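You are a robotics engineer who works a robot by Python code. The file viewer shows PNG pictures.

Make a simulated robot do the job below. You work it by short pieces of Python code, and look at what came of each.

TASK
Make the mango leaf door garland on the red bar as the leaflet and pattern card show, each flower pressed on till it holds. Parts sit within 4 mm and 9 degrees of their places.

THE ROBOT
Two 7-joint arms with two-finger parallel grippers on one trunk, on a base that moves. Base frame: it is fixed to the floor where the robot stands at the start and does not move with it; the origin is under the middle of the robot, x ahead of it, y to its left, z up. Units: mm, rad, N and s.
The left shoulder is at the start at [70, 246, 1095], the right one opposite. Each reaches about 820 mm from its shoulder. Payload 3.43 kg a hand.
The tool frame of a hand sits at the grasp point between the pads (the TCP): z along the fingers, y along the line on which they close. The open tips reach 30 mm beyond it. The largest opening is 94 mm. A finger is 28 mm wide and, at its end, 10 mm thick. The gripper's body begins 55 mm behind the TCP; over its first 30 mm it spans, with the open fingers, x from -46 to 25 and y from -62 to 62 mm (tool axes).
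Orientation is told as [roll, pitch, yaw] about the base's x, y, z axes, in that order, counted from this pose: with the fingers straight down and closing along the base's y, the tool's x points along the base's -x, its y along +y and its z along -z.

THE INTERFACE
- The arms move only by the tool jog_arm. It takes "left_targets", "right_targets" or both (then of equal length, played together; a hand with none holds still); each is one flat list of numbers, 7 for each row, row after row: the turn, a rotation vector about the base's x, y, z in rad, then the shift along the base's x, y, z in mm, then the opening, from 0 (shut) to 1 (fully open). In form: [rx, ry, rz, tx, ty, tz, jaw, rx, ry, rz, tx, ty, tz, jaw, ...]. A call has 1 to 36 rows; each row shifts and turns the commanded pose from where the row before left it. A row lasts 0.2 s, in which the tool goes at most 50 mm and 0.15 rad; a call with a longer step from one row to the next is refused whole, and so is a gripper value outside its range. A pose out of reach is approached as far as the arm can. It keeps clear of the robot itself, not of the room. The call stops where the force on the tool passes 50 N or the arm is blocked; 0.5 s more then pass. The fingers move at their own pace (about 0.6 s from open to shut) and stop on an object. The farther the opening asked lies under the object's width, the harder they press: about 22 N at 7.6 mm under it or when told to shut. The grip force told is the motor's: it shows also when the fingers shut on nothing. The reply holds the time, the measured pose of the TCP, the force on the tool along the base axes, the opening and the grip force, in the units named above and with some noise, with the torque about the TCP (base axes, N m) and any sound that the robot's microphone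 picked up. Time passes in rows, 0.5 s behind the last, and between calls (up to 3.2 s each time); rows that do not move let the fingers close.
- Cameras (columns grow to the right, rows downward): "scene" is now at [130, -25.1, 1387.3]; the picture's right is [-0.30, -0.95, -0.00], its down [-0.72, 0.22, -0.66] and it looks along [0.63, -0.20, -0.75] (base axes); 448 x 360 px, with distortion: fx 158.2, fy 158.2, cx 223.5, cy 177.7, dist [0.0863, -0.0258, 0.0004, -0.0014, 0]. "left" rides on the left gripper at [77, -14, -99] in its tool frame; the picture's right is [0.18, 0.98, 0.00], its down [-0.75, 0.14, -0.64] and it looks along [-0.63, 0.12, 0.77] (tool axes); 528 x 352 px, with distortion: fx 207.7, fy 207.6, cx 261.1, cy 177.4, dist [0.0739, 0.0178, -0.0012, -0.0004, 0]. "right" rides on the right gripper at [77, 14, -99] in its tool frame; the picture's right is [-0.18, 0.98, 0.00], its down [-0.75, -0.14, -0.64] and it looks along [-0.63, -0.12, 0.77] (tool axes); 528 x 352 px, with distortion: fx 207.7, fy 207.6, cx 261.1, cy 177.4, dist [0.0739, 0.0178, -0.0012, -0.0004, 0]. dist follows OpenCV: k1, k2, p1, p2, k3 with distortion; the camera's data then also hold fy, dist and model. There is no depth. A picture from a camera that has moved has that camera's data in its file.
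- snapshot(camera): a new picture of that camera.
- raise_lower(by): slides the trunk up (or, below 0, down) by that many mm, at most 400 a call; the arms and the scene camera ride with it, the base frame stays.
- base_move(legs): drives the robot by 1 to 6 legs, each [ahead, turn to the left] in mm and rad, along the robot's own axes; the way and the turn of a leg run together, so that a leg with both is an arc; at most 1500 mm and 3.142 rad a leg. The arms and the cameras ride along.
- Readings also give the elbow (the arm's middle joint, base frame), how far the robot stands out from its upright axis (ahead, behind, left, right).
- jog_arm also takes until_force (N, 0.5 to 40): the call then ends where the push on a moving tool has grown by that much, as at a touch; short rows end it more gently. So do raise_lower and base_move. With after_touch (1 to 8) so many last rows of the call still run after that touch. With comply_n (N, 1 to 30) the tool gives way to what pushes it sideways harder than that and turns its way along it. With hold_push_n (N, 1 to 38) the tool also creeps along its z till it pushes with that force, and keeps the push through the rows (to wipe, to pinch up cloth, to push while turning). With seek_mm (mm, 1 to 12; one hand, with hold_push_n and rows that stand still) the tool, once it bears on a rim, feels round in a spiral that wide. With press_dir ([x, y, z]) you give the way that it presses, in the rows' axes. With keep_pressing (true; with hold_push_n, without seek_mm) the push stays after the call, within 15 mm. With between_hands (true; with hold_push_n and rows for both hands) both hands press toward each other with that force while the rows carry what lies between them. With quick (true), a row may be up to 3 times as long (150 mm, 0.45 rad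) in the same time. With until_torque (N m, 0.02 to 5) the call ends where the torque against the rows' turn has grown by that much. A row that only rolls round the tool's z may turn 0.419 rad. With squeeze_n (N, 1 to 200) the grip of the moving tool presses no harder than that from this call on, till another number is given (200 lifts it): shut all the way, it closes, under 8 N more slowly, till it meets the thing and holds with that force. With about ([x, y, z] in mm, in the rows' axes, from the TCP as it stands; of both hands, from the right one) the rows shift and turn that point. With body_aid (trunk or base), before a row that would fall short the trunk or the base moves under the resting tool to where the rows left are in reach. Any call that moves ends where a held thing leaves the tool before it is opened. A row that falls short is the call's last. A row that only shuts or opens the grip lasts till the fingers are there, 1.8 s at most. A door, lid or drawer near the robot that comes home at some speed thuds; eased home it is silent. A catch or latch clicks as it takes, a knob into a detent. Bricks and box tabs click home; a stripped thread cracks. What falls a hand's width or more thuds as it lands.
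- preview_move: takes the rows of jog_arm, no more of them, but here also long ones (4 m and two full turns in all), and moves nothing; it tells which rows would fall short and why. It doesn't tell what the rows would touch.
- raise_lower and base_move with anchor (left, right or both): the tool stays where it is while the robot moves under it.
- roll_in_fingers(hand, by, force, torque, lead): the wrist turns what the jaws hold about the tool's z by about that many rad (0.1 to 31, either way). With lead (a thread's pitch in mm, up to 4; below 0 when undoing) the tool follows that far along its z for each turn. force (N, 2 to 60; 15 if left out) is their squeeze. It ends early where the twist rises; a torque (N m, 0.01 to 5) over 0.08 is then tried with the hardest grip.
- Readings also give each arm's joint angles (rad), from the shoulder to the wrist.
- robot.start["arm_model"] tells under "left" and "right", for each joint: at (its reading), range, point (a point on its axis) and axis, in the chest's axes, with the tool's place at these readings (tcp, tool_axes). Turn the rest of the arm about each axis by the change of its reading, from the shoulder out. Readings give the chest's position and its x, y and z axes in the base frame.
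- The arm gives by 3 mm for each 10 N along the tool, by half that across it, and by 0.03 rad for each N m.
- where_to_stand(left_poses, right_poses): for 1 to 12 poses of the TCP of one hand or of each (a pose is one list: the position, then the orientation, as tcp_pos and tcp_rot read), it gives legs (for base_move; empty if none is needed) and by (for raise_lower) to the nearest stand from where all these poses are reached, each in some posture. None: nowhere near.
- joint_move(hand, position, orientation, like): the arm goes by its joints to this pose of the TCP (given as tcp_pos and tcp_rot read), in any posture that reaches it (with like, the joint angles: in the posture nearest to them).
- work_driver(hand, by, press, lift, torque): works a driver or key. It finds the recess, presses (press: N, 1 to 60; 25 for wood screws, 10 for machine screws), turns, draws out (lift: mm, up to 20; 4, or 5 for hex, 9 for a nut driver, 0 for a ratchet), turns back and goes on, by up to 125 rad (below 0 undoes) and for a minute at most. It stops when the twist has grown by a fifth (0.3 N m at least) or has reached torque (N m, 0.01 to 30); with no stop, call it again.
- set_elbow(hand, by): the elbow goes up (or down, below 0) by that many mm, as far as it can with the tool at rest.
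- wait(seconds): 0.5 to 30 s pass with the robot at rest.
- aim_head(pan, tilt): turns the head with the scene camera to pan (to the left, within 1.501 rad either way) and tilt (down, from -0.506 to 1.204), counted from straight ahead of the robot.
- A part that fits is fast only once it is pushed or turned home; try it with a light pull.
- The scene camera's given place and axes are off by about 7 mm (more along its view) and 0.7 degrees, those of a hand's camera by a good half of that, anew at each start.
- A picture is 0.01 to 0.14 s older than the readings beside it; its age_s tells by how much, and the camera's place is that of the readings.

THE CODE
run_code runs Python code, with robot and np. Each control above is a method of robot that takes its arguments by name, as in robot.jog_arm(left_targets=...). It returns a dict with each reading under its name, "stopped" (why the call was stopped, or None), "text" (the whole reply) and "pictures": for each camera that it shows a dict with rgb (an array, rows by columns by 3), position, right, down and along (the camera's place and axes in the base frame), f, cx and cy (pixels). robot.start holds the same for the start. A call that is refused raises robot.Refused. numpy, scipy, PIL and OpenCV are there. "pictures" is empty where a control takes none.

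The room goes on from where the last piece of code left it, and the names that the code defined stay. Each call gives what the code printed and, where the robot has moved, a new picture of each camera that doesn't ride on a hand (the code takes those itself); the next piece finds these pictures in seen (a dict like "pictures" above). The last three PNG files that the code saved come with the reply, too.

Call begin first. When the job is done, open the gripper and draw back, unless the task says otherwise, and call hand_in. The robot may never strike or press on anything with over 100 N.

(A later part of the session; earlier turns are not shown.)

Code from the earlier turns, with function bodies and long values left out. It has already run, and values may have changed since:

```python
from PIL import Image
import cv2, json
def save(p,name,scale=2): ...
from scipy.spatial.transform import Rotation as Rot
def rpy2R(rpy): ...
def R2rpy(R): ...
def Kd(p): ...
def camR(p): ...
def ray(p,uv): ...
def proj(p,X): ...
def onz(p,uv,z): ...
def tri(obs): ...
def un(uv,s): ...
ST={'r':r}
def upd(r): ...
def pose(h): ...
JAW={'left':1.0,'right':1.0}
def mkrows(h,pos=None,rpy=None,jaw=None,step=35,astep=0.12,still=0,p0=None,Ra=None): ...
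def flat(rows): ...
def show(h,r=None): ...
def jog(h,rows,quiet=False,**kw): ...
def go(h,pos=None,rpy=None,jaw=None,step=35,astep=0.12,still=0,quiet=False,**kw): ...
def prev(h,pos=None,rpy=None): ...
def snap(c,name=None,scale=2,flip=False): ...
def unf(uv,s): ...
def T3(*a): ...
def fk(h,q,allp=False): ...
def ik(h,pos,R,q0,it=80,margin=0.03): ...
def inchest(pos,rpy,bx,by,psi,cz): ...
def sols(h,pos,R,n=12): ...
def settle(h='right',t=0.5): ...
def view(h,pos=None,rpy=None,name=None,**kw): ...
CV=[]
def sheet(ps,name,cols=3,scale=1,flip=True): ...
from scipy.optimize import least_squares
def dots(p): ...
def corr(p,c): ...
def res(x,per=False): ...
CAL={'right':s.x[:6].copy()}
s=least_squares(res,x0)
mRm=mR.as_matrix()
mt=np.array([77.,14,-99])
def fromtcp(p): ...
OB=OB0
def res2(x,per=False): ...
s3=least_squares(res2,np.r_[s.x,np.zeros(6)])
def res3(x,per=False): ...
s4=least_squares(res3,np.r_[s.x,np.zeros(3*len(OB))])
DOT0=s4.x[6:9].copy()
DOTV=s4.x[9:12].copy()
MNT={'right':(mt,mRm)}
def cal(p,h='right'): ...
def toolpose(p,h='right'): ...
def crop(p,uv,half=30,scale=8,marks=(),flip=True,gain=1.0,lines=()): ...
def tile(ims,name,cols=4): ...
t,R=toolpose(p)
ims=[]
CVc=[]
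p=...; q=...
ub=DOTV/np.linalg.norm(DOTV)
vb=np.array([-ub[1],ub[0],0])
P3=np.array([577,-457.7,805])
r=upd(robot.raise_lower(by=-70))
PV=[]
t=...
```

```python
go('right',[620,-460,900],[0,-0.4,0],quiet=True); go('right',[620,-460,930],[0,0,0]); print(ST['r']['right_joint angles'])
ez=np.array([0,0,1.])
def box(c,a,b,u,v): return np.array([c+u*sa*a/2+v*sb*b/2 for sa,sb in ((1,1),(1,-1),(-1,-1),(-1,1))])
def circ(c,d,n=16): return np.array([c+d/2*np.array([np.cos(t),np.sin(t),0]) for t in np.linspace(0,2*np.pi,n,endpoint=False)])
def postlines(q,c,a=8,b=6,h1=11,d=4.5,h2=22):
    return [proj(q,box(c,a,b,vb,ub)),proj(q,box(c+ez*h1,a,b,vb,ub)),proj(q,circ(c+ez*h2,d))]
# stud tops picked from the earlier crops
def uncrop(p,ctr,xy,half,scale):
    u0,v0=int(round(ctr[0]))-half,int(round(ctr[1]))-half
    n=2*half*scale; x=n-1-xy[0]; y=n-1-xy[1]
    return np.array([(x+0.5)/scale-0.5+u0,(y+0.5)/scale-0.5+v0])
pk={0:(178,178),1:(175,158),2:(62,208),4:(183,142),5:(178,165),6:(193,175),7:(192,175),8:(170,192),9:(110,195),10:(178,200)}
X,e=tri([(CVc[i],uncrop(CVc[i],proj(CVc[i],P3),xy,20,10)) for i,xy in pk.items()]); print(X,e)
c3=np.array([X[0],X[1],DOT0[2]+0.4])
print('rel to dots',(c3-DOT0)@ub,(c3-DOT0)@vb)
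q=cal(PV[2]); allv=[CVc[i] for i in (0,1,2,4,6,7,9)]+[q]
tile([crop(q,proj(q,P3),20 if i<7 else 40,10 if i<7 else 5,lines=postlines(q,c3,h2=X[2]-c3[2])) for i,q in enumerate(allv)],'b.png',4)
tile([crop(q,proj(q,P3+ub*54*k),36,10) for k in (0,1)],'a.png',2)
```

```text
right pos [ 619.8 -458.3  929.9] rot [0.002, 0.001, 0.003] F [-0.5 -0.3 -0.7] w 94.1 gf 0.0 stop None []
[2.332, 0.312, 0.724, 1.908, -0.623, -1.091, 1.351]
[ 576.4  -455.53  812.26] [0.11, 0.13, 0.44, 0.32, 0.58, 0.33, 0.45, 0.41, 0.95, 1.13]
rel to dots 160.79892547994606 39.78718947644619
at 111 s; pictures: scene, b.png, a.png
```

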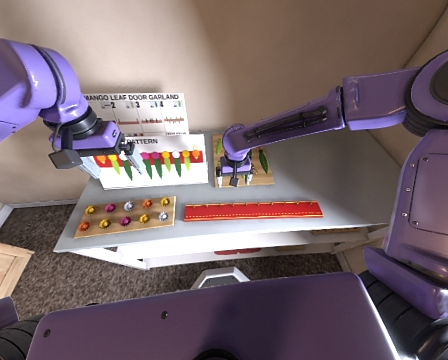

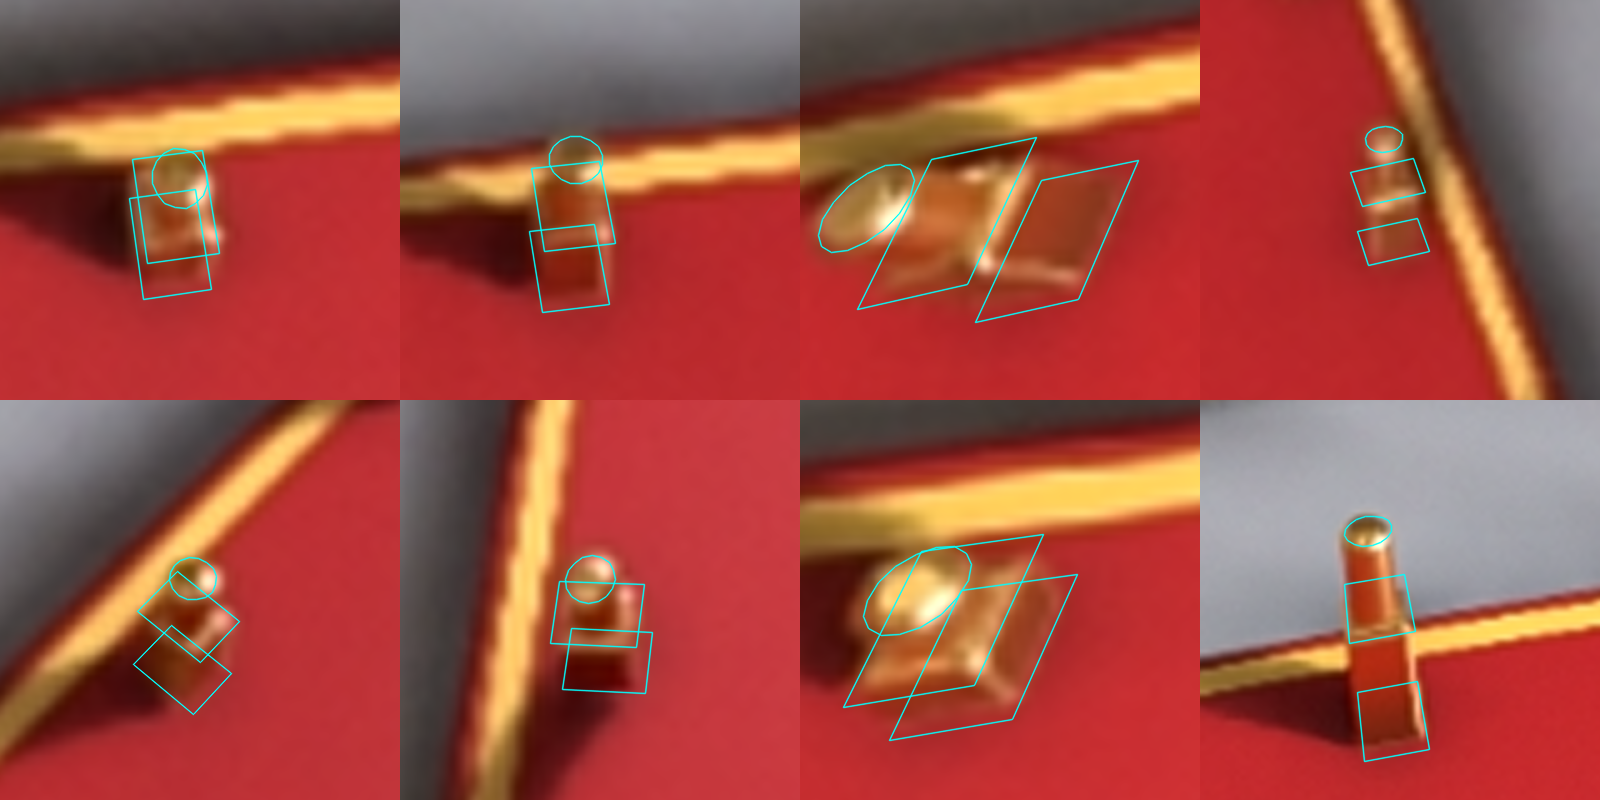

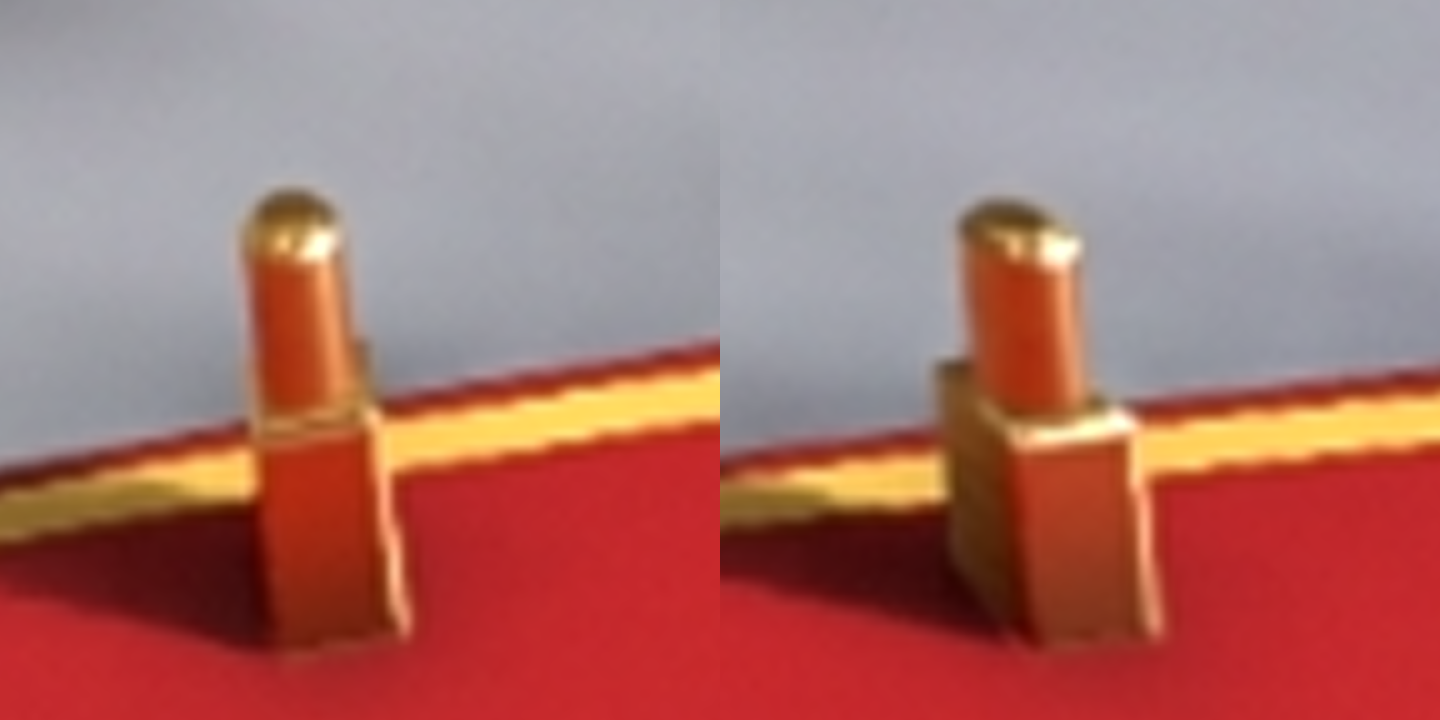

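```python
TV=[]
for pos,rpy in [([760,-590,880],[0,0,0]),([790,-590,850],[0,-0.3,0]),([790,-560,850],[0,-0.7,0]),([780,-560,880],[0,0,0]),([790,-580,870],[0,0,-1.2]),([790,-560,870],[0,0,1.2])]:
    rows=mkrows('right',pos,rpy,step=50,astep=0.15)
    t=robot.preview_move(right_targets=flat(rows))['text']
    if 'every row' not in t: print(pos,rpy,t); continue
    TV.append(cal(view('right',pos,rpy))); print(pos,rpy,pose('right')[0],ST['r']['right_joint angles'],ST['r']['right_elbow'])
go('right',[760,-580,900],[0,0,0])
sheet(TV,'a.png',3,1)
h2=np.array([777,-582,800.]); l4=np.array([822,-531,799.])
tile([crop(q,proj(q,h2),40,6) for q in TV],'b.png',3)
tile([crop(q,proj(q,l4),24,10) for q in TV],'c.png',3)
```

```text
[760, -590, 880] [0, 0, 0] [ 758.5 -590.8  880.2] [2.021, 0.461, 0.677, 1.379, -0.623, -1.237, 0.915] [495.2, -731.7, 1220.8]
[790, -590, 850] [0, -0.3, 0] [ 792.2 -591.4  850.6] [2.025, 0.44, 0.581, 1.471, -1.016, -0.808, 1.018] [499.1, -729.1, 1220.8]
[790, -560, 850] [0, -0.7, 0] [ 789.8 -559.2  848.9] [2.1, 0.335, 0.438, 1.744, -2.128, -0.592, 2.1] [496.1, -704.2, 1244.6]
[780, -560, 880] [0, 0, 0] [ 781.2 -559.1  880.8] [1.977, 0.321, 0.658, 1.234, -0.518, -1.246, 0.89] [512.0, -694.6, 1218.0]
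[790, -580, 870] [0, 0, -1.2] [ 790.5 -580.   868.2] [2.019, 0.201, 0.412, 1.169, -0.251, -1.141, 1.862] [511.1, -667.6, 1226.9]
[790, -560, 870] [0, 0, 1.2] [ 789.6 -561.5  870.6] [1.833, 0.41, 0.904, 1.171, -0.702, -1.393, -0.211] [510.9, -715.5, 1177.2]
right pos [ 760.1 -577.8  899.3] rot [0.003, -0.005, -0.004] F [ 0.1  0.6 -0.1] w 94.1 gf 0.0 stop None []
at 129 s; pictures: scene, a.png, b.png, c.png
```

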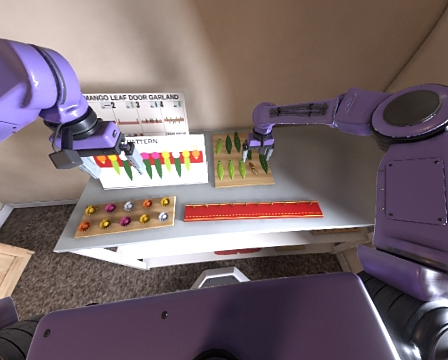

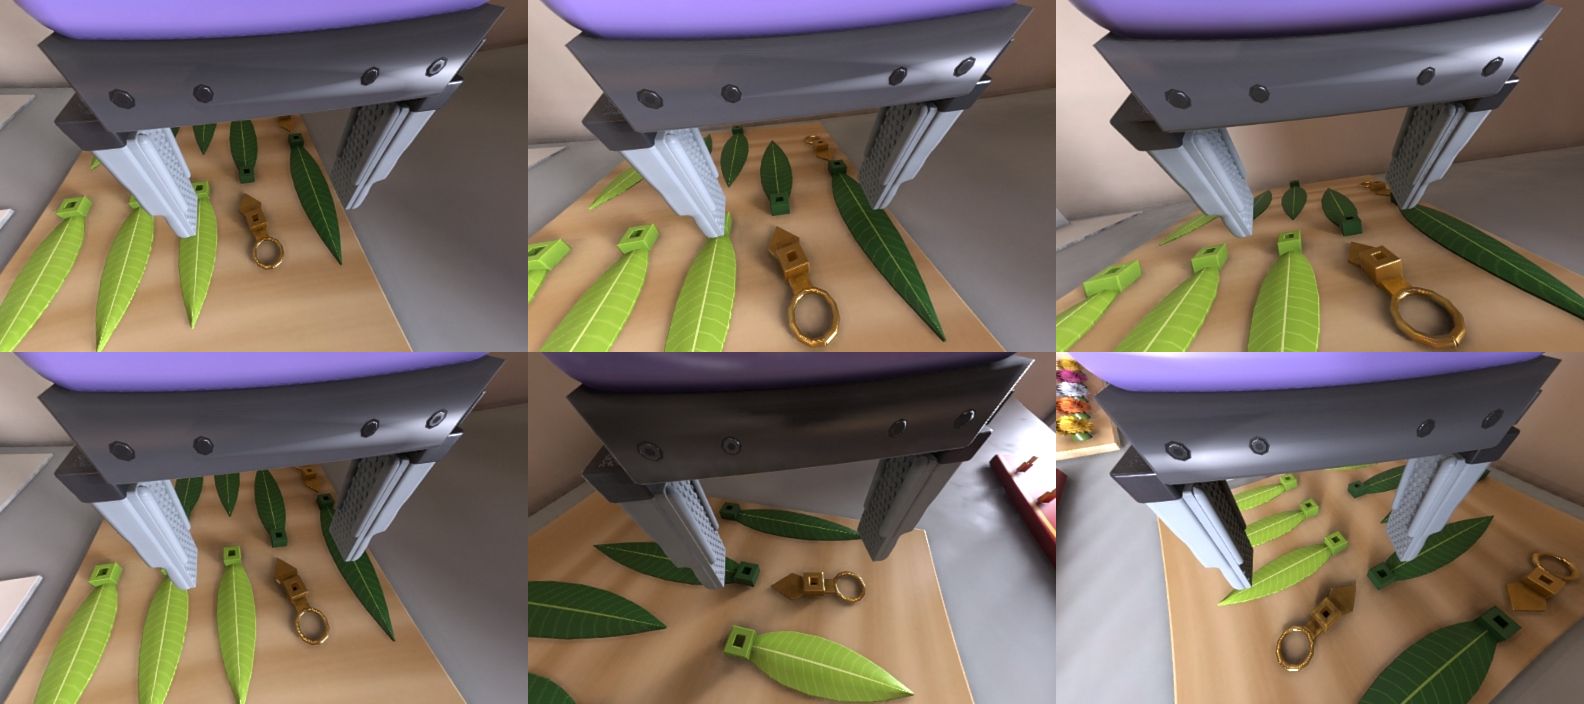

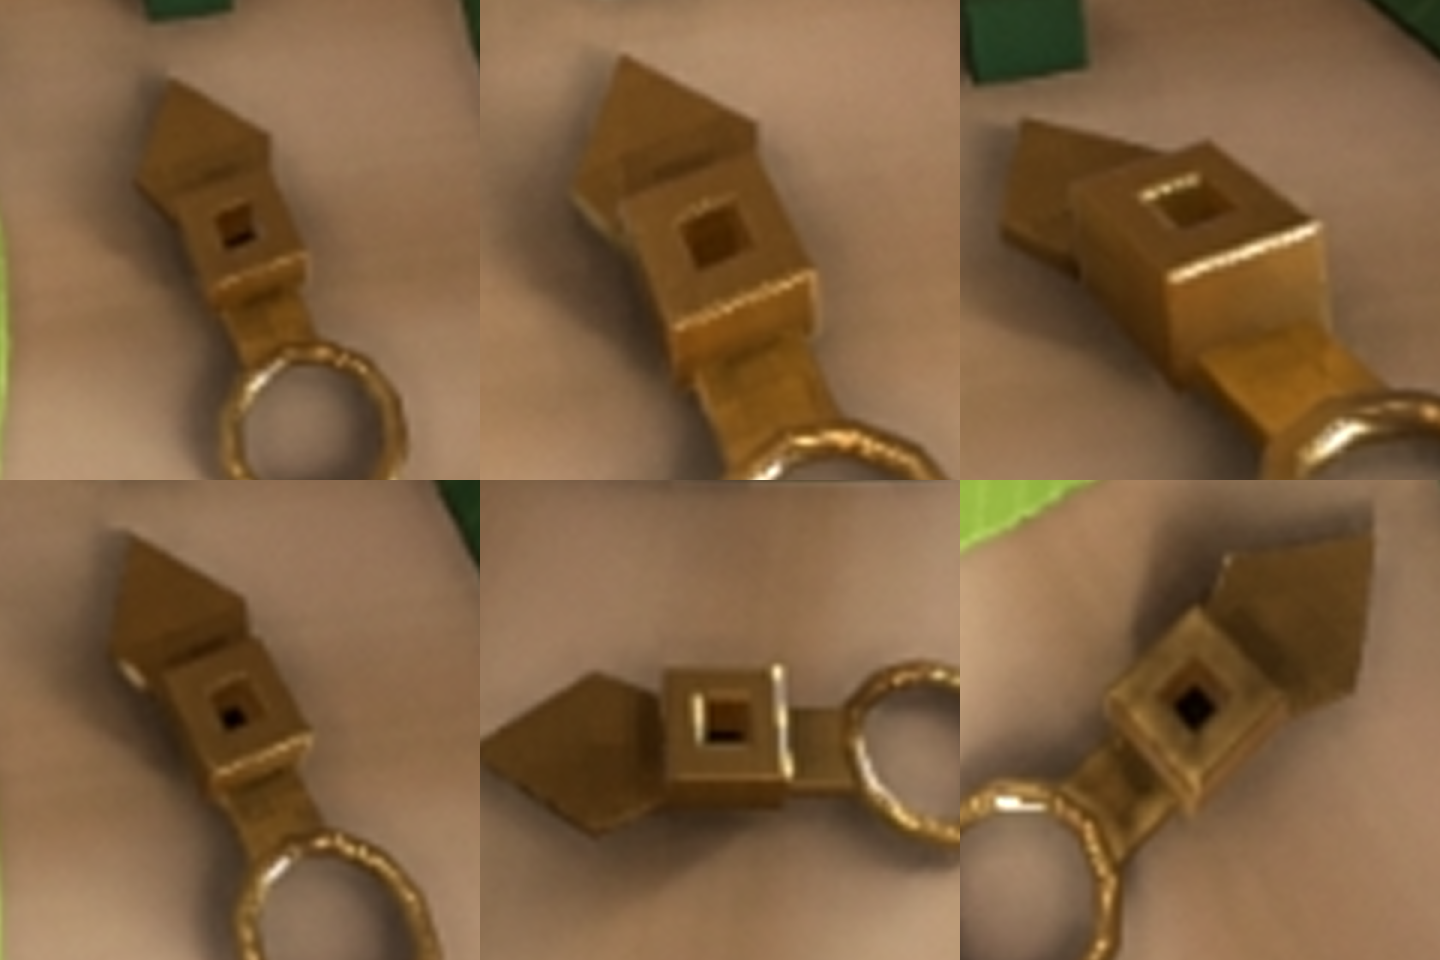

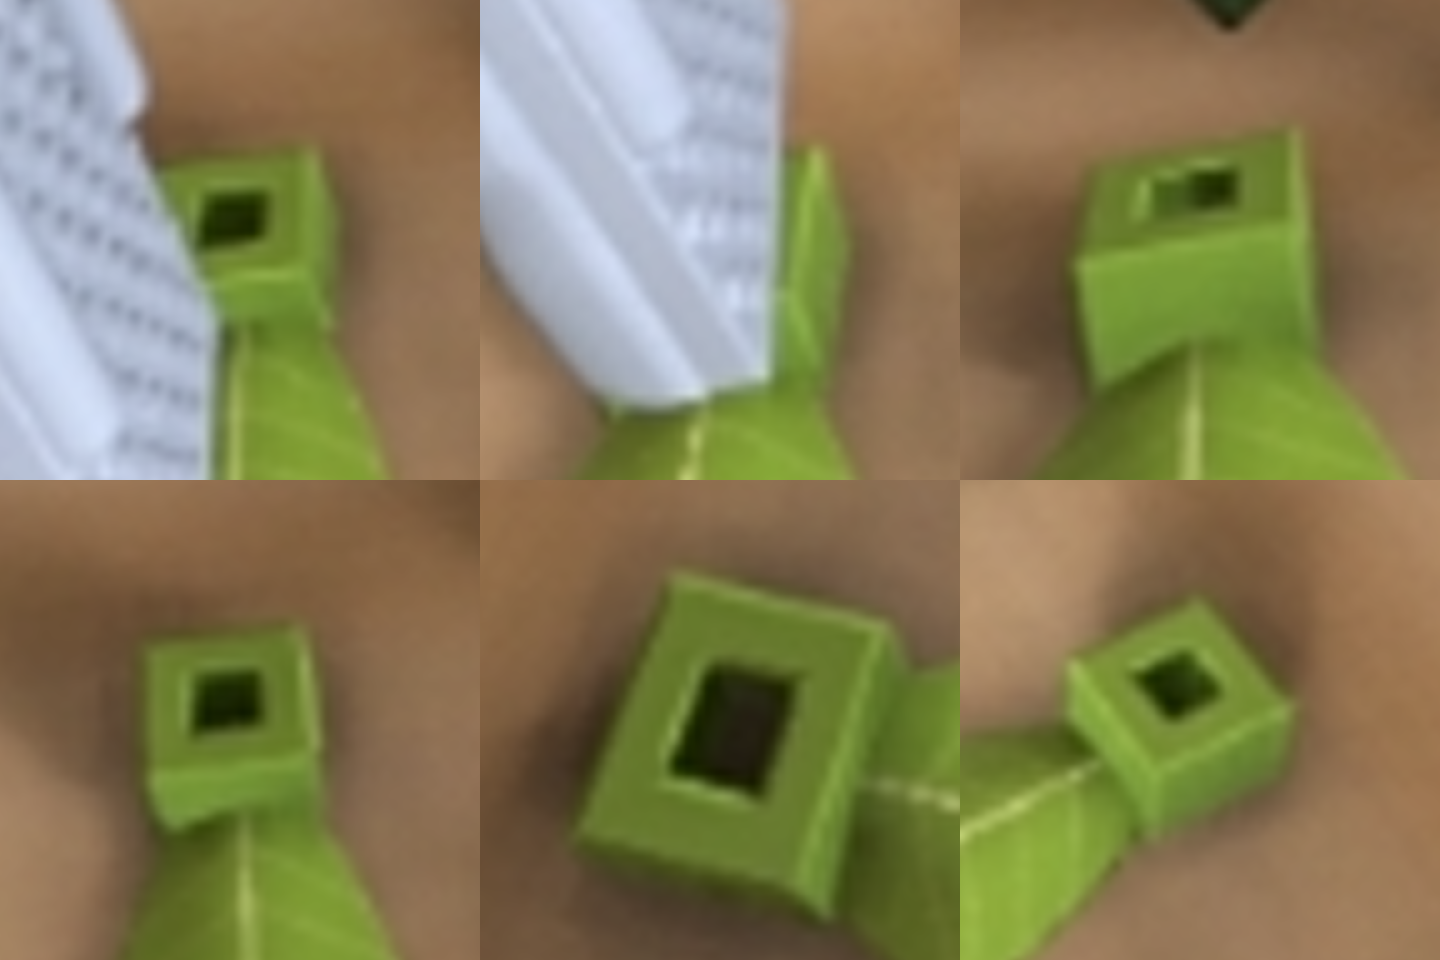

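```python
def U(i,c,xy,h,s): return (TV[i],uncrop(TV[i],proj(TV[i],c),xy,h,s))
X,e=tri([U(i,h2,xy,40,6) for i,xy in {0:(235,223),1:(237,233),2:(228,202),3:(238,222),4:(243,240),5:(235,218)}.items()]); print('h2',X,e); H2=X
for i,cs in {2:[(111,183),(249,141),(361,222),(207,275)],4:[(184,190),(300,188),(310,297),(187,298)],5:[(238,125),(325,226),(232,312),(147,218)]}.items():
    c=np.array([onz(*U(i,h2,xy,40,6),X[2]) for xy in cs]); d=np.roll(c,-1,0)-c; print(c.mean(0),np.linalg.norm(d,axis=1),np.degrees(np.arctan2(d[:,1],d[:,0])))
for i in (4,): 
    tip=onz(*U(4,h2,(0,268),40,6),X[2]-7); print('tip',tip,tip-X, np.degrees(np.arctan2(*(tip-X)[[1,0]])))
    print('wide',[onz(*U(4,h2,xy,40,6),X[2]-7)-X for xy in [(117,192),(117,355)]])
X,e=tri([U(i,l4,xy,24,10) for i,xy in {0:(233,218),2:(228,195),3:(227,220),4:(252,250),5:(217,203)}.items()]); print('l4',X,e); L4c=X
for i,cs in [(3,[(145,167),(302,143),(318,268),(153,293)]),(4,[(194,93),(410,147),(347,412),(96,355)]),(4,[(222,180),(328,195),(288,322),(183,298)]),(5,[(110,183),(238,117),(330,225),(197,295)])]:
    c=np.array([onz(*U(i,l4,xy,24,10),X[2]) for xy in cs]); d=np.roll(c,-1,0)-c; print(c.mean(0),np.linalg.norm(d,axis=1),np.degrees(np.arctan2(d[:,1],d[:,0])))
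print('bottom corner',tri([U(2,l4,(138,392),24,10),U(3,l4,(170,352),24,10),U(4,l4,(350,440),24,10)]))
def ortho(q,c,z,w=160,h=160,s=4,u=np.array([0,-1.,0]),v=np.array([1.,0,0])):
    xs=(np.arange(int(w*s))-w*s/2+0.5)/s; ys=-(np.arange(int(h*s))-h*s/2+0.5)/s
    gx,gy=np.meshgrid(xs,ys); Xw=np.array([c[0],c[1],z])+gx[...,None]*u+gy[...,None]*v
    uv=proj(q,Xw.reshape(-1,3)).reshape(gx.shape+(2,)).astype(np.float32)
    return cv2.remap(q['rgb'],uv[...,0],uv[...,1],cv2.INTER_CUBIC)
def grid(im,s,step=10):
    im=im.copy(); H_,W_=im.shape[:2]
    for k in range(-40,41):
        for l in range(-40,41):
            x=int(W_/2+k*step*s);y=int(H_/2+l*step*s)
            if 0<=x<W_ and 0<=y<H_: cv2.circle(im,(x,y),1,(255,255,255),-1)
    return im
tile([grid(ortho(TV[4],L4c+[-40,-20,0],L4c[2]-8,130,150,6),6),grid(ortho(TV[3],L4c+[-40,-20,0],L4c[2]-8,130,150,6),6)],'a.png',2)
```

```text
h2 [ 777.11 -581.35  803.22] [0.9, 2.57, 0.54, 1.0, 1.43, 1.16]
[ 777.48 -581.83  803.22] [15.42 15.45 15.63 15.7 ] [ -79.45 -167.27  101.49   11.96]
[ 776.   -580.35  803.22] [16.08 15.47 16.01 15.32] [-167.55  100.59   11.92  -79.14]
[ 777.79 -580.83  803.22] [16.04 14.81 14.57 15.98] [ -81.39 -172.3   103.04   13.21]
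tip [ 808.71 -573.31  796.22] [31.6   8.04 -7.  ] 14.269942290234077
wide [array([17.99, -6.27, -7.  ]), array([13.34, 16.61, -7.  ])]
l4 [ 820.34 -530.61  803.35] [1.01, 0.73, 0.55, 2.34, 0.81]
[ 821.33 -531.01  803.35] [15.26 14.5  15.3  14.31] [ -90.01 -179.83   89.29    0.02]
[ 818.73 -529.88  803.35] [15.81 14.88 16.83 15.31] [178.04  93.68  -0.28 -90.27]
[ 819.16 -529.69  803.35] [7.36 7.27 7.2  6.8 ] [-176.81   90.11   -0.52  -88.7 ]
[ 821.01 -529.97  803.35] [14.94 15.24 14.96 14.99] [  0.73 -90.19 179.79  89.74]
bottom corner (array([ 812.15, -523.15,  794.2 ]), [1.05, 1.09, 2.57])
at 129 s; pictures: a.png
```

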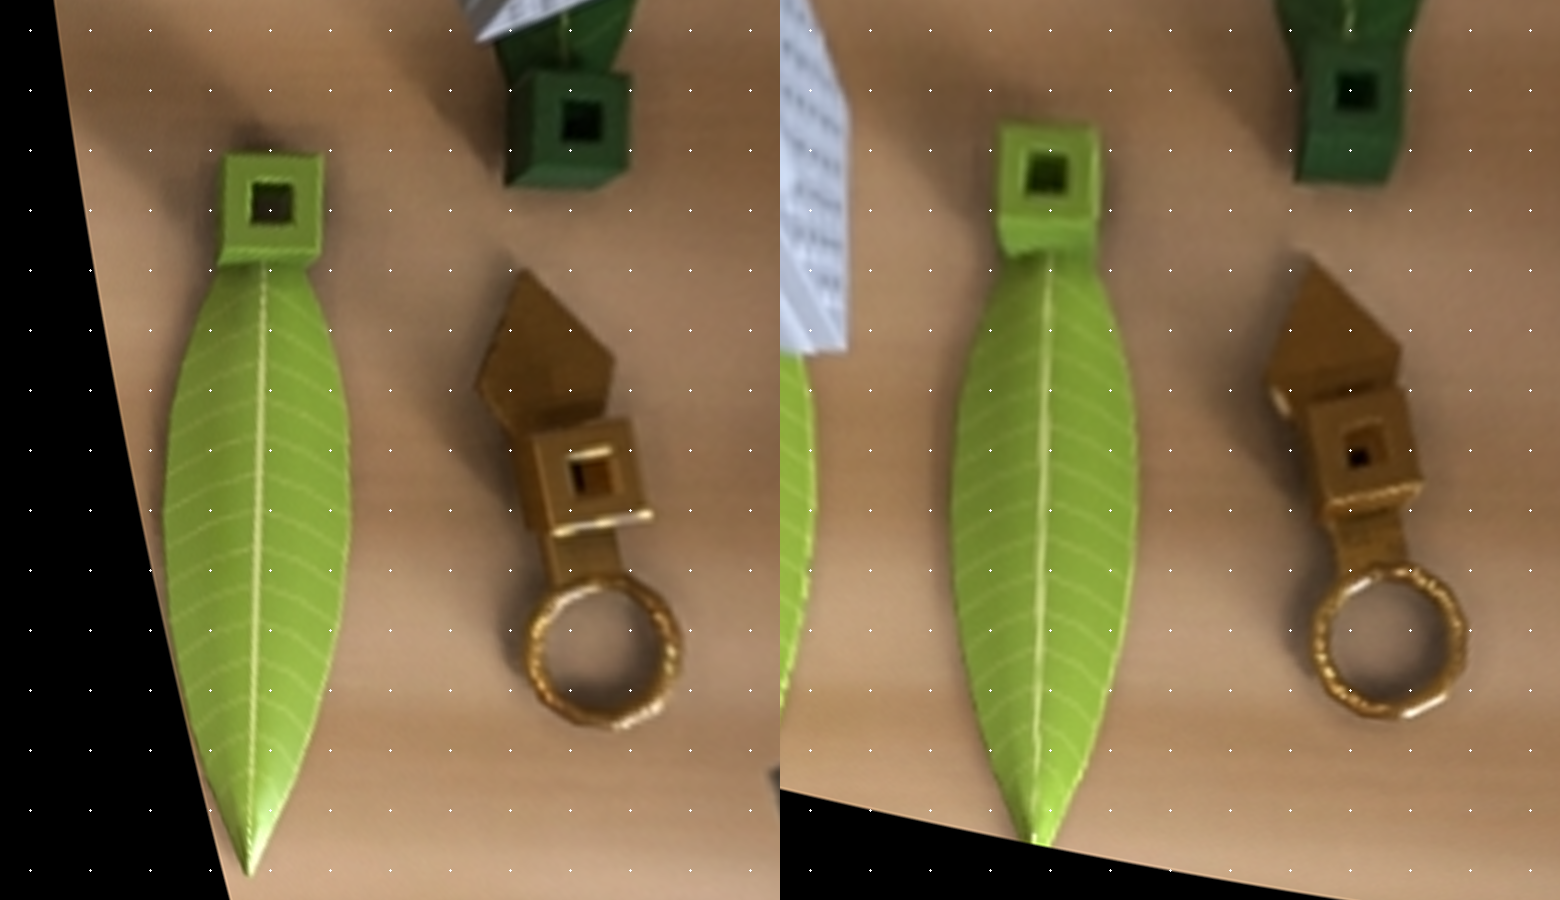

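```python
DOTV[2]=0; DOT0[2]=794.0
def loc(p,h='right',verbose=False,init=None):
    q=cal(p,h); d=dots(p)
    if len(d)<4: 
        print('few dots',len(d)); return None
    X=onz(q,d,DOT0[2]); 
    off=np.zeros(3) if init is None else init
    X=X+off
    sp=np.linalg.norm(DOTV); u=(X-DOT0)@ub/sp; v=(X-DOT0)@vb
    ok=(np.abs(v)<7)&(u>-3)&(u<40); d=d[ok];u=u[ok]
    ph=np.angle(np.exp(2j*np.pi*u).sum())/(2*np.pi); k=np.round(u-ph)
    Xd=DOT0+np.outer(k,DOTV); Rc=camR(q)
    def mk(x):
        o=dict(q); o['position']=q['position']+x[:3]; o['right'],o['down'],o['along']=(Rot.from_rotvec(x[3:]/1000).as_matrix()@Rc).T; return o
    w=np.ones(len(d),bool)
    for it in range(2):
        f=lambda x: np.r_[((proj(mk(x),Xd[w])-d[w])/0.12).ravel(),(x[:3]-off)/3,x[3:5]/1.5,x[5]/20]
        s=least_squares(f,np.r_[off,0,0,0],loss='soft_l1',f_scale=2)
        e=np.linalg.norm(proj(mk(s.x),Xd)-d,axis=1); w=e<0.5
    o=mk(s.x); o['fit']=s.x; o['n']=int(w.sum()); o['rms']=float(np.sqrt(np.mean(e[w]**2)))
    if verbose: print('loc',s.x,o['n'],len(d),round(o['rms'],2))
    return o
CVc=[loc(p,verbose=True) for p in CV]
PA=161.0;PB=39.8;PS=53.7
def post(k,z=None): 
    X=DOT0+ub*(PA+(k-3)*PS)+vb*PB
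    if z is not None: X[2]=z
    return X
pl=lambda q,k: postlines(q,post(k),6,6,10.3,5,18.3)
ims=[]
for k,vi in [(0,1),(1,1),(2,0),(3,0),(4,0),(5,2),(6,2),(7,2),(8,9),(9,9),(3,7),(3,4),(4,7),(5,4),(6,3)]:
    q=CVc[vi]; ims.append(crop(q,proj(q,post(k)+ez*9),16,10,lines=pl(q,k)))
tile(ims,'a.png',5)
```

```text
loc [-0.03 -0.19 -0.15  1.24 -0.07  0.89] 16 16 0.09
loc [ 1.02 -1.25 -0.19  3.77 -0.18 -0.02] 26 26 0.11
loc [-0.    0.31  0.22  0.66 -0.04 -0.64] 12 12 0.1
loc [ 0.07 -0.7  -0.69  2.1  -0.11 -0.37] 25 25 0.08
loc [-0.65 -0.66  0.84  1.04 -0.03  1.09] 20 20 0.08
loc [ 0.08  0.49  0.84  0.29 -0.03  0.85] 13 13 0.09
loc [ 0.2  -0.45 -0.24  0.55 -0.04 -0.4 ] 11 11 0.12
loc [-0.26  0.93  0.19 -0.42  0.04  1.34] 16 16 0.09
loc [ 0.68 -0.44 -1.42  0.18 -0.05 -1.29] 13 13 0.09
loc [-0.68 -0.87 -1.51  0.28  0.02 -0.58] 12 12 0.05
loc [-0.41 -0.27 -0.23  1.31 -0.05  0.84] 20 20 0.09
at 129 s; pictures: a.png
```

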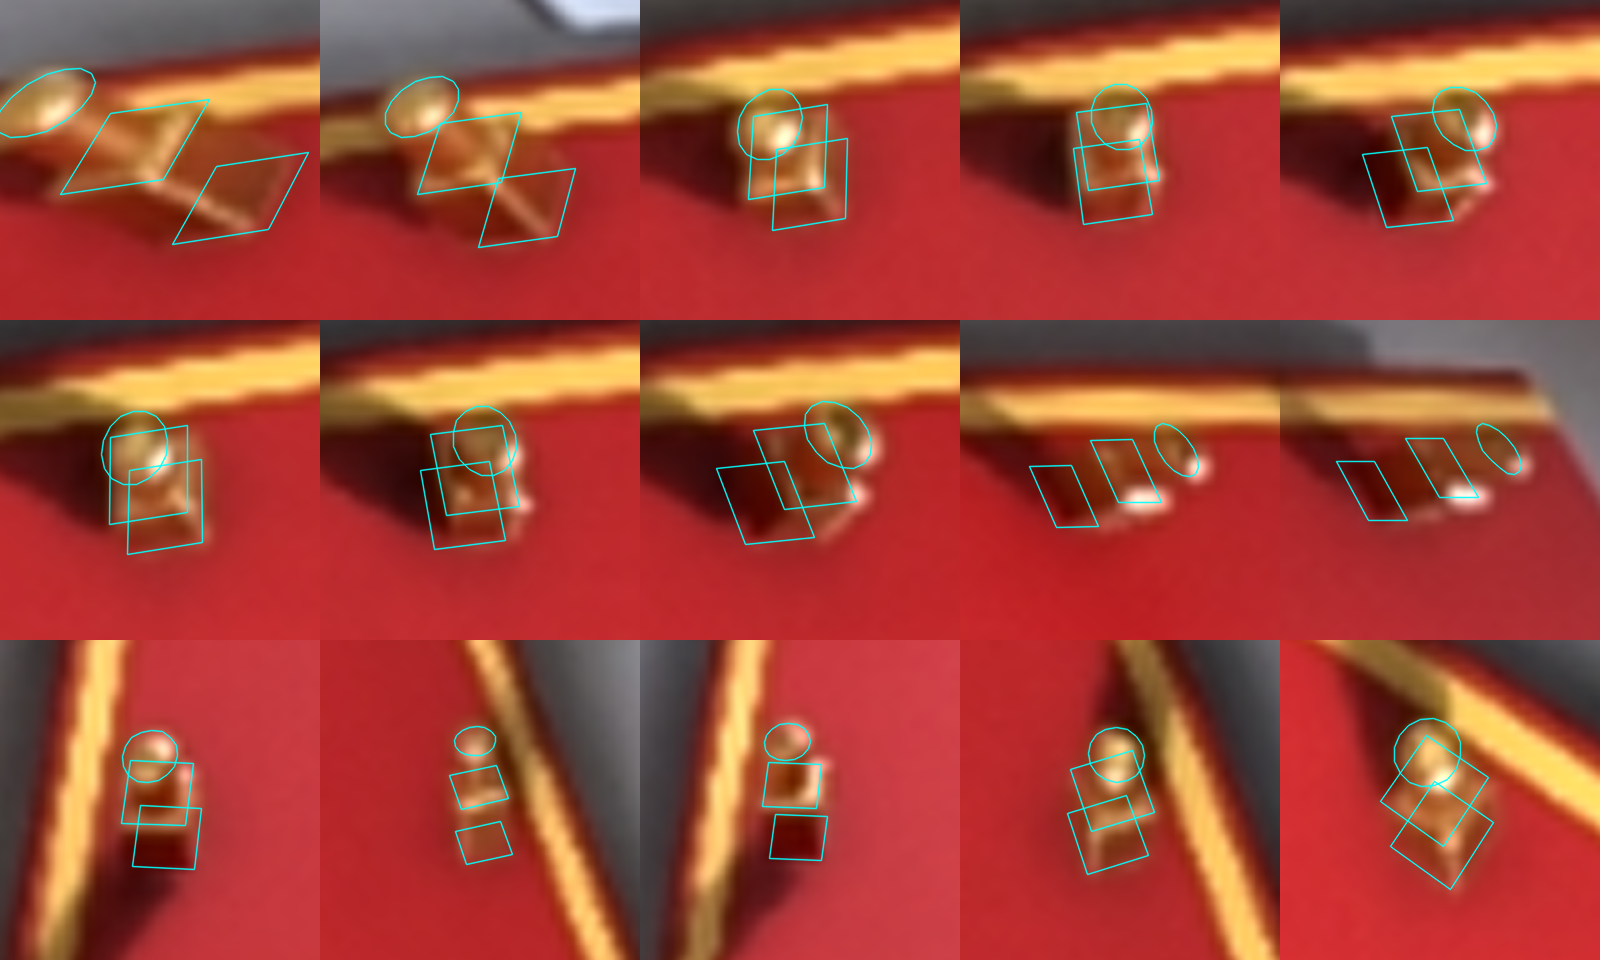

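```python
BYAW=float(np.arctan2(vb[1],vb[0])); print(BYAW)
go('right',[600,-500,900],[0,0,BYAW],quiet=True)
QV=[]
for k in range(10):
    tgt=post(k,852)+vb*12
    p=view('right',tgt,[0,0,BYAW]); q=loc(p,verbose=True); QV.append(q)
    print(k,pose('right')[0]-tgt,toolpose(p)[0]-tgt,ST['r']['right_joint angles'],ST['r']['right_elbow'])
tile([crop(q,proj(q,post(k)+ez*9),16,10,lines=pl(q,k)) for k,q in enumerate(QV)],'a.png',5)
base=None
for d in [[0,0,0],[0.3,0,0],[0.3,0,0],[0.3,0,0],[0.3,0,0],[-0.3,0,0],[-0.3,0,0],[-0.3,0,0],[-0.3,0,0],[0,0.3,0],[0,0.3,0],[0,0.3,0],[0,0.3,0],[0,-0.3,0],[0,-0.3,0],[0,-0.3,0],[0,-0.3,0],[0,0,2],[0,0,2],[0,0,-2],[0,0,-2]]:
    jog('right',[[0,0,0]+d+[1.0],[0]*6+[1.0]],quiet=True); p=snap('right'); q=loc(p)
    t,R=toolpose(p); tt=q['position']+camR(q)@camR(cal(p)).T@(t-cal(p)['position'])
    cur=np.r_[pose('right')[0],t,tt]
    if base is None: base=cur
    print(d,cur-base)
```

```text
-0.059334493184002295
loc [-0.62  0.38  0.67  0.94 -0.03 -1.33] 13 13 0.12
0 [ 4.17 -0.47 -1.1 ] [ 3.63 -1.67 -2.27] [2.101, -0.213, 0.789, 1.541, -0.546, -0.974, 1.555] [494.8, -539.4, 1248.2]
loc [-0.54  0.11 -0.25  1.57 -0.06 -0.38] 18 18 0.13
1 [-1.95 -1.57 -0.8 ] [-1.07 -1.49 -0.14] [2.169, -0.089, 0.745, 1.73, -0.623, -0.897, 1.532] [490.8, -575.3, 1271.5]
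loc [ 0.41 -1.37  0.76  1.65 -0.11 -0.52] 18 18 0.12
2 [-0.06  1.14  1.5 ] [-1.11  2.29  1.12] [2.22, 0.04, 0.682, 1.871, -0.7, -0.831, 1.497] [486.0, -614.4, 1282.4]
loc [ 0.46 -0.58  0.64  3.12 -0.15  0.62] 17 17 0.13
3 [ 0.32 -0.26 -1.3 ] [ 0.25  0.56 -1.02] [2.267, 0.164, 0.595, 1.984, -0.778, -0.78, 1.433] [481.1, -649.7, 1291.0]
loc [-0.42 -0.85  0.51  3.65 -0.13  0.5 ] 16 16 0.11
4 [2.01 1.35 1.  ] [3.21 2.37 1.2 ] [2.314, 0.295, 0.504, 2.066, -0.846, -0.763, 1.363] [471.1, -692.1, 1296.7]
loc [ 0.15 -0.93 -0.61  3.97 -0.15  0.86] 18 18 0.11
5 [-1.31 -0.95  0.  ] [-1.45  0.46  0.42] [2.375, 0.429, 0.382, 2.138, -0.902, -0.75, 1.272] [449.3, -730.8, 1300.1]
loc [-0.14  0.23 -0.44  2.8  -0.11 -0.61] 18 18 0.12
6 [-1.02  0.26 -1.4 ] [-1.06  0.9   0.38] [2.443, 0.56, 0.257, 2.173, -0.969, -0.757, 1.178] [425.8, -768.9, 1300.9]
loc [ 0.24 -0.55  0.57  0.74 -0.06  0.67] 17 17 0.12
7 [0.76 0.16 1.  ] [0.04 1.71 0.72] [2.531, 0.698, 0.122, 2.169, -0.986, -0.803, 1.033] [394.5, -803.7, 1293.7]
loc [-1.23 -0.52  0.32  1.13 -0.02  0.2 ] 13 13 0.12
8 [-1.95 -1.23  0.5 ] [-0.82  0.7   1.05] [2.639, 0.836, -0.026, 2.142, -1.009, -0.864, 0.908] [362.1, -834.0, 1285.2]
loc [-0.77 -1.57 -0.12  0.12  0.02 -2.19] 8 8 0.11
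9 [3.63 0.87 0.5 ] [3.54 4.06 1.29] [2.731, 0.935, -0.15, 2.065, -0.984, -0.923, 0.754] [338.7, -856.2, 1270.2]
[0, 0, 0] [0. 0. 0. 0. 0. 0. 0. 0. 0.]
[0.3, 0, 0] [-2.2   0.1  -2.5  -1.58 -1.4  -1.04 -0.92  0.13 -1.01]
[0.3, 0, 0] [-2.7   0.1  -2.5  -3.   -0.57 -0.75 -1.33  0.18 -1.06]
[0.3, 0, 0] [-1.9  -0.6  -1.   -3.12 -0.58 -0.76 -1.51  0.2  -1.07]
[0.3, 0, 0] [-0.9   0.5  -2.3  -2.24 -1.97 -0.58 -0.84  0.05 -1.28]
[-0.3, 0, 0] [-2.1  -1.1  -1.5  -1.27 -2.68 -1.44 -1.32 -0.73 -1.17]
[-0.3, 0, 0] [-2.3  -1.1  -1.7  -1.5  -2.69 -1.57 -1.58 -0.84 -1.35]
[-0.3, 0, 0] [-3.    0.1  -0.9  -3.05 -1.52 -1.5  -2.33 -0.87 -1.57]
[-0.3, 0, 0] [-2.6  -0.4  -2.   -1.85 -1.72 -0.88 -2.26  0.07 -1.59]
[0, 0.3, 0] [-4.5   0.6  -2.9  -4.17 -0.35 -2.49 -2.94  0.2  -1.73]
[0, 0.3, 0] [-1.8   0.   -2.   -2.24 -0.17 -1.08 -2.07  0.17 -1.93]
[0, 0.3, 0] [-2.7   1.   -3.1  -1.77 -0.83 -1.57 -2.12  0.89 -2.17]
[0, 0.3, 0] [-2.7   1.1  -3.   -1.76 -0.69 -1.57 -2.12  1.13 -2.19]
[0, -0.3, 0] [-2.7   1.1  -3.   -1.75 -0.69 -1.56 -2.08  1.12 -2.15]
[0, -0.3, 0] [-2.6   1.1  -3.   -1.75 -0.69 -1.56 -2.06  1.13 -2.16]
[0, -0.3, 0] [-2.8   0.5  -2.8  -2.95 -1.68 -1.73 -1.99  0.3  -1.35]
[0, -0.3, 0] [-2.8   0.4  -2.8  -2.98 -1.82 -1.85 -2.03  0.06 -1.26]
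[0, 0, 2] [-3.3   0.4  -0.9  -1.59 -1.15 -0.38 -1.99 -0.01 -0.39]
[0, 0, 2] [-2.2   1.8   2.5  -2.51 -1.36  2.04 -1.98  0.    2.48]
[0, 0, -2] [-2.7   0.4   0.9  -2.23 -1.67 -0.62 -1.96 -0.06  0.52]
[0, 0, -2] [-3.4   0.7  -2.   -2.56 -2.3  -1.43 -1.94  0.01 -1.64]
at 158 s; pictures: scene, a.png
```

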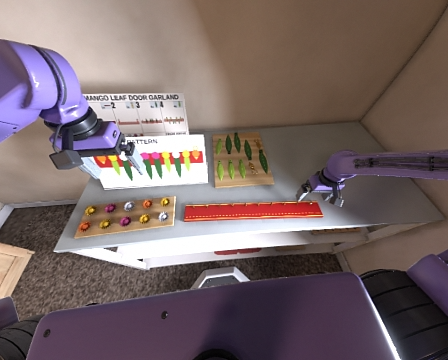

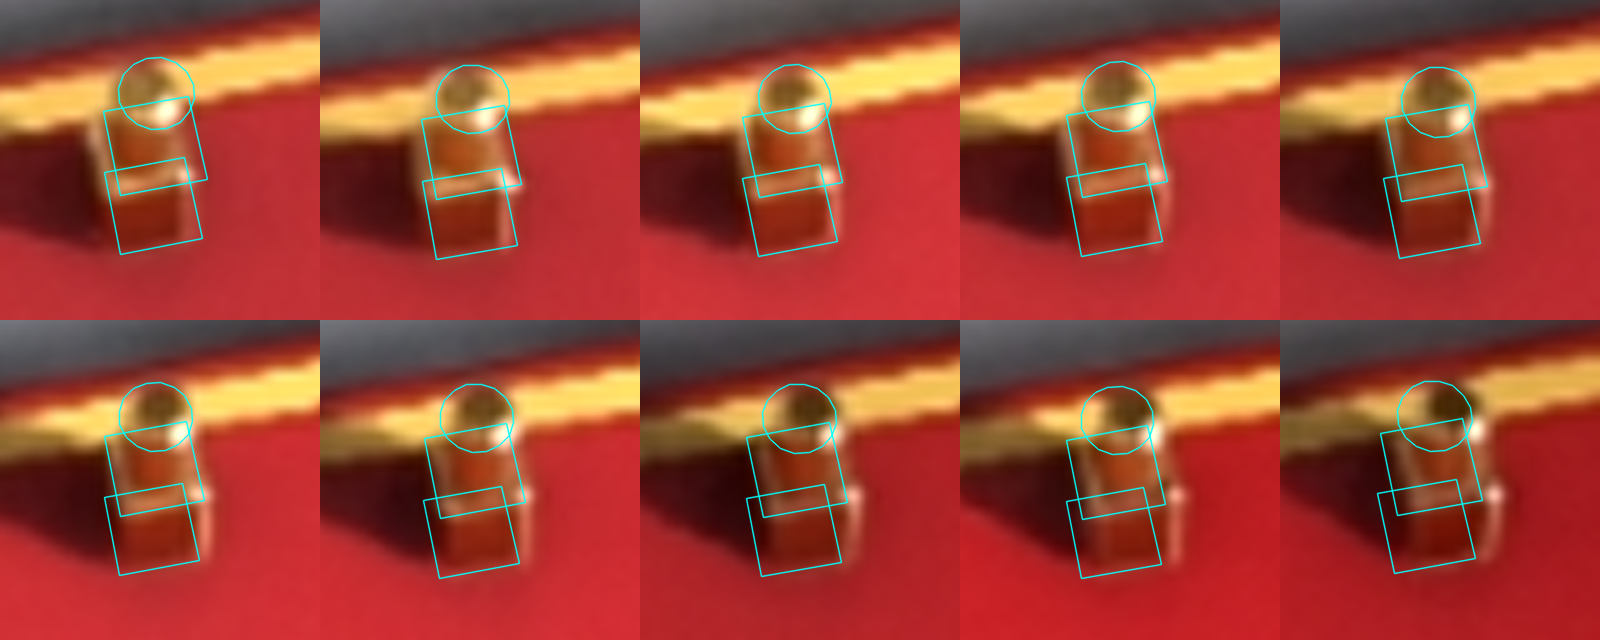

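```python
PS=53.96
ZH=803.3
def edgepts(side,n,trim=0.8):
    t=np.linspace(-trim,trim,n)*side/2; P_=[];N_=[]
    for nx,ny in ((1,0),(0,1),(-1,0),(0,-1)):
        P_.append(np.c_[nx*side/2-ny*t,ny*side/2+nx*t]); N_.append(np.tile([nx,ny],(n,1)))
    return np.array(P_),np.array(N_,float)
def samp(img,uv): 
    return cv2.remap(img,uv[...,0].astype(np.float32).reshape(1,-1),uv[...,1].astype(np.float32).reshape(1,-1),cv2.INTER_CUBIC).reshape(uv.shape[:-1]+(-1,))
from scipy.optimize import minimize
HW=15.5;HH=7.2
def fithub(q,c,th,rng_=3.0,outer=(1,1,1,1),wh=1.5,dth=(0,)):
    # c: hub top centre guess, th: heading; returns the refined centre and heading
    img=np.log(q['rgb'].astype(np.float32)+12)
    Po,No=edgepts(HW,9); Ph,Nh=edgepts(HH,5,0.7); Pa=np.concatenate([Po,Ph],1); Na=np.concatenate([No,Nh],1)
    def sc(x):
        a=th+x[2]/10; R2=np.array([[np.cos(a),-np.sin(a)],[np.sin(a),np.cos(a)]])
        pts=np.stack([Pa+0.55*Na,Pa-0.55*Na])@R2.T+c[:2]+x[:2]
        X=np.concatenate([pts,np.full(pts.shape[:-1]+(1,),c[2])],-1)
        v=samp(img,proj(q,X.reshape(-1,3)).reshape(pts.shape)); g=v[0]-v[1]
        go_=np.linalg.norm(g[:,:9].mean(1),axis=-1); gh=np.clip(g[:,9:].mean((1,2))*1.7,-0.1,None)
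        return -(np.sqrt(go_+0.02)@np.array(outer)+wh*np.sqrt(gh+0.12).sum())
    g=np.arange(-rng_,rng_+0.01,0.6); best=min(((sc(np.array([a,b,t*10])),a,b,t*10) for a in g for b in g for t in dth))
    s=minimize(sc,best[1:],method='Nelder-Mead',options=dict(xatol=0.02,fatol=1e-4,initial_simplex=np.array(best[1:])+np.r_[np.zeros((1,3)),np.eye(3)*0.4]))
    return np.array([c[0]+s.x[0],c[1]+s.x[1],c[2]]),th+s.x[2]/10,-s.fun
def hubpic(q,c,th,w=40,s=10,gain=1.5):
    v=np.array([np.cos(th),np.sin(th),0]); u=np.array([v[1],-v[0],0])
    im=ortho(q,c,c[2],w,w,s,u,v); im=(255*(im/255.)**(1/gain)).astype(np.uint8); m=w*s/2-0.5
    for side in (HW,HH):
        for sx in (-1,1):
            for sy in (-1,1):
                x=m+sx*side*s/2;y=m+sy*side*s/2
                cv2.line(im,(round(x),round(y)),(round(x-sx*14),round(y)),(255,0,255),1); cv2.line(im,(round(x),round(y)),(round(x),round(y-sy*14)),(255,0,255),1)
    return im
def turn(h,pos,yaw0,yaw1,**kw):
    # explicit yaw sweep (may exceed pi), tool upright
    p0,Ra=pose(h); d=np.zeros(3) if pos is None else np.array(pos,float)-p0
    n=int(max(1,np.ceil(np.linalg.norm(d)/35),np.ceil(abs(yaw1-yaw0)/0.14)))
    return jog(h,[[0,0,(yaw1-yaw0)/n]+list(d/n)+[JAW[h]] for i in range(n)],**kw)
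go('right',[600,-760,900],[0,0,0],quiet=True)
go('right',[777,-581,900],[0,0,0],jaw=0.36)
th=np.radians(12); 
print(robot.preview_move(right_targets=flat([[0,0,(np.pi+th)/24,0,0,0,0.36]]*24))['text'])
turn('right',None,0,np.pi+th); print(ST['r']['right_joint angles'])
ims=[];E=[]
for z in (870,860,850):
    q=cal(view('right',[H2[0],H2[1],z],[0,0,th+np.pi]))
    c,a,sc_=fithub(q,H2,th); E.append(np.r_[c,a]); print(c,np.degrees(a),sc_); ims.append(hubpic(q,c,a))
tile(ims,'a.png',3); snap('right','b.png',2,True)
```

```text
right pos [ 776.2 -581.5  898.9] rot [-0.003, 0.002, 0.006] F [-0.1 -0.1  0.2] w 33.7 gf 0.1 stop None []
every row is in reach
right pos [ 777.6 -579.3  899.1] rot [0.002, -0.002, -2.93] F [ 0.3 -0.3 -0.2] w 33.7 gf 0.1 stop None []
[1.71, 0.579, 1.216, 1.267, -0.897, -1.606, -2.22]
[ 776.57 -580.72  803.22] 10.075000101556387 6.845194190740585
[ 779.96 -582.37  803.22] 10.186110945402167 7.054753839969635
[ 778.81 -582.07  803.22] 10.118406040637474 7.443478584289551
at 170 s; pictures: scene, a.png, b.png
```

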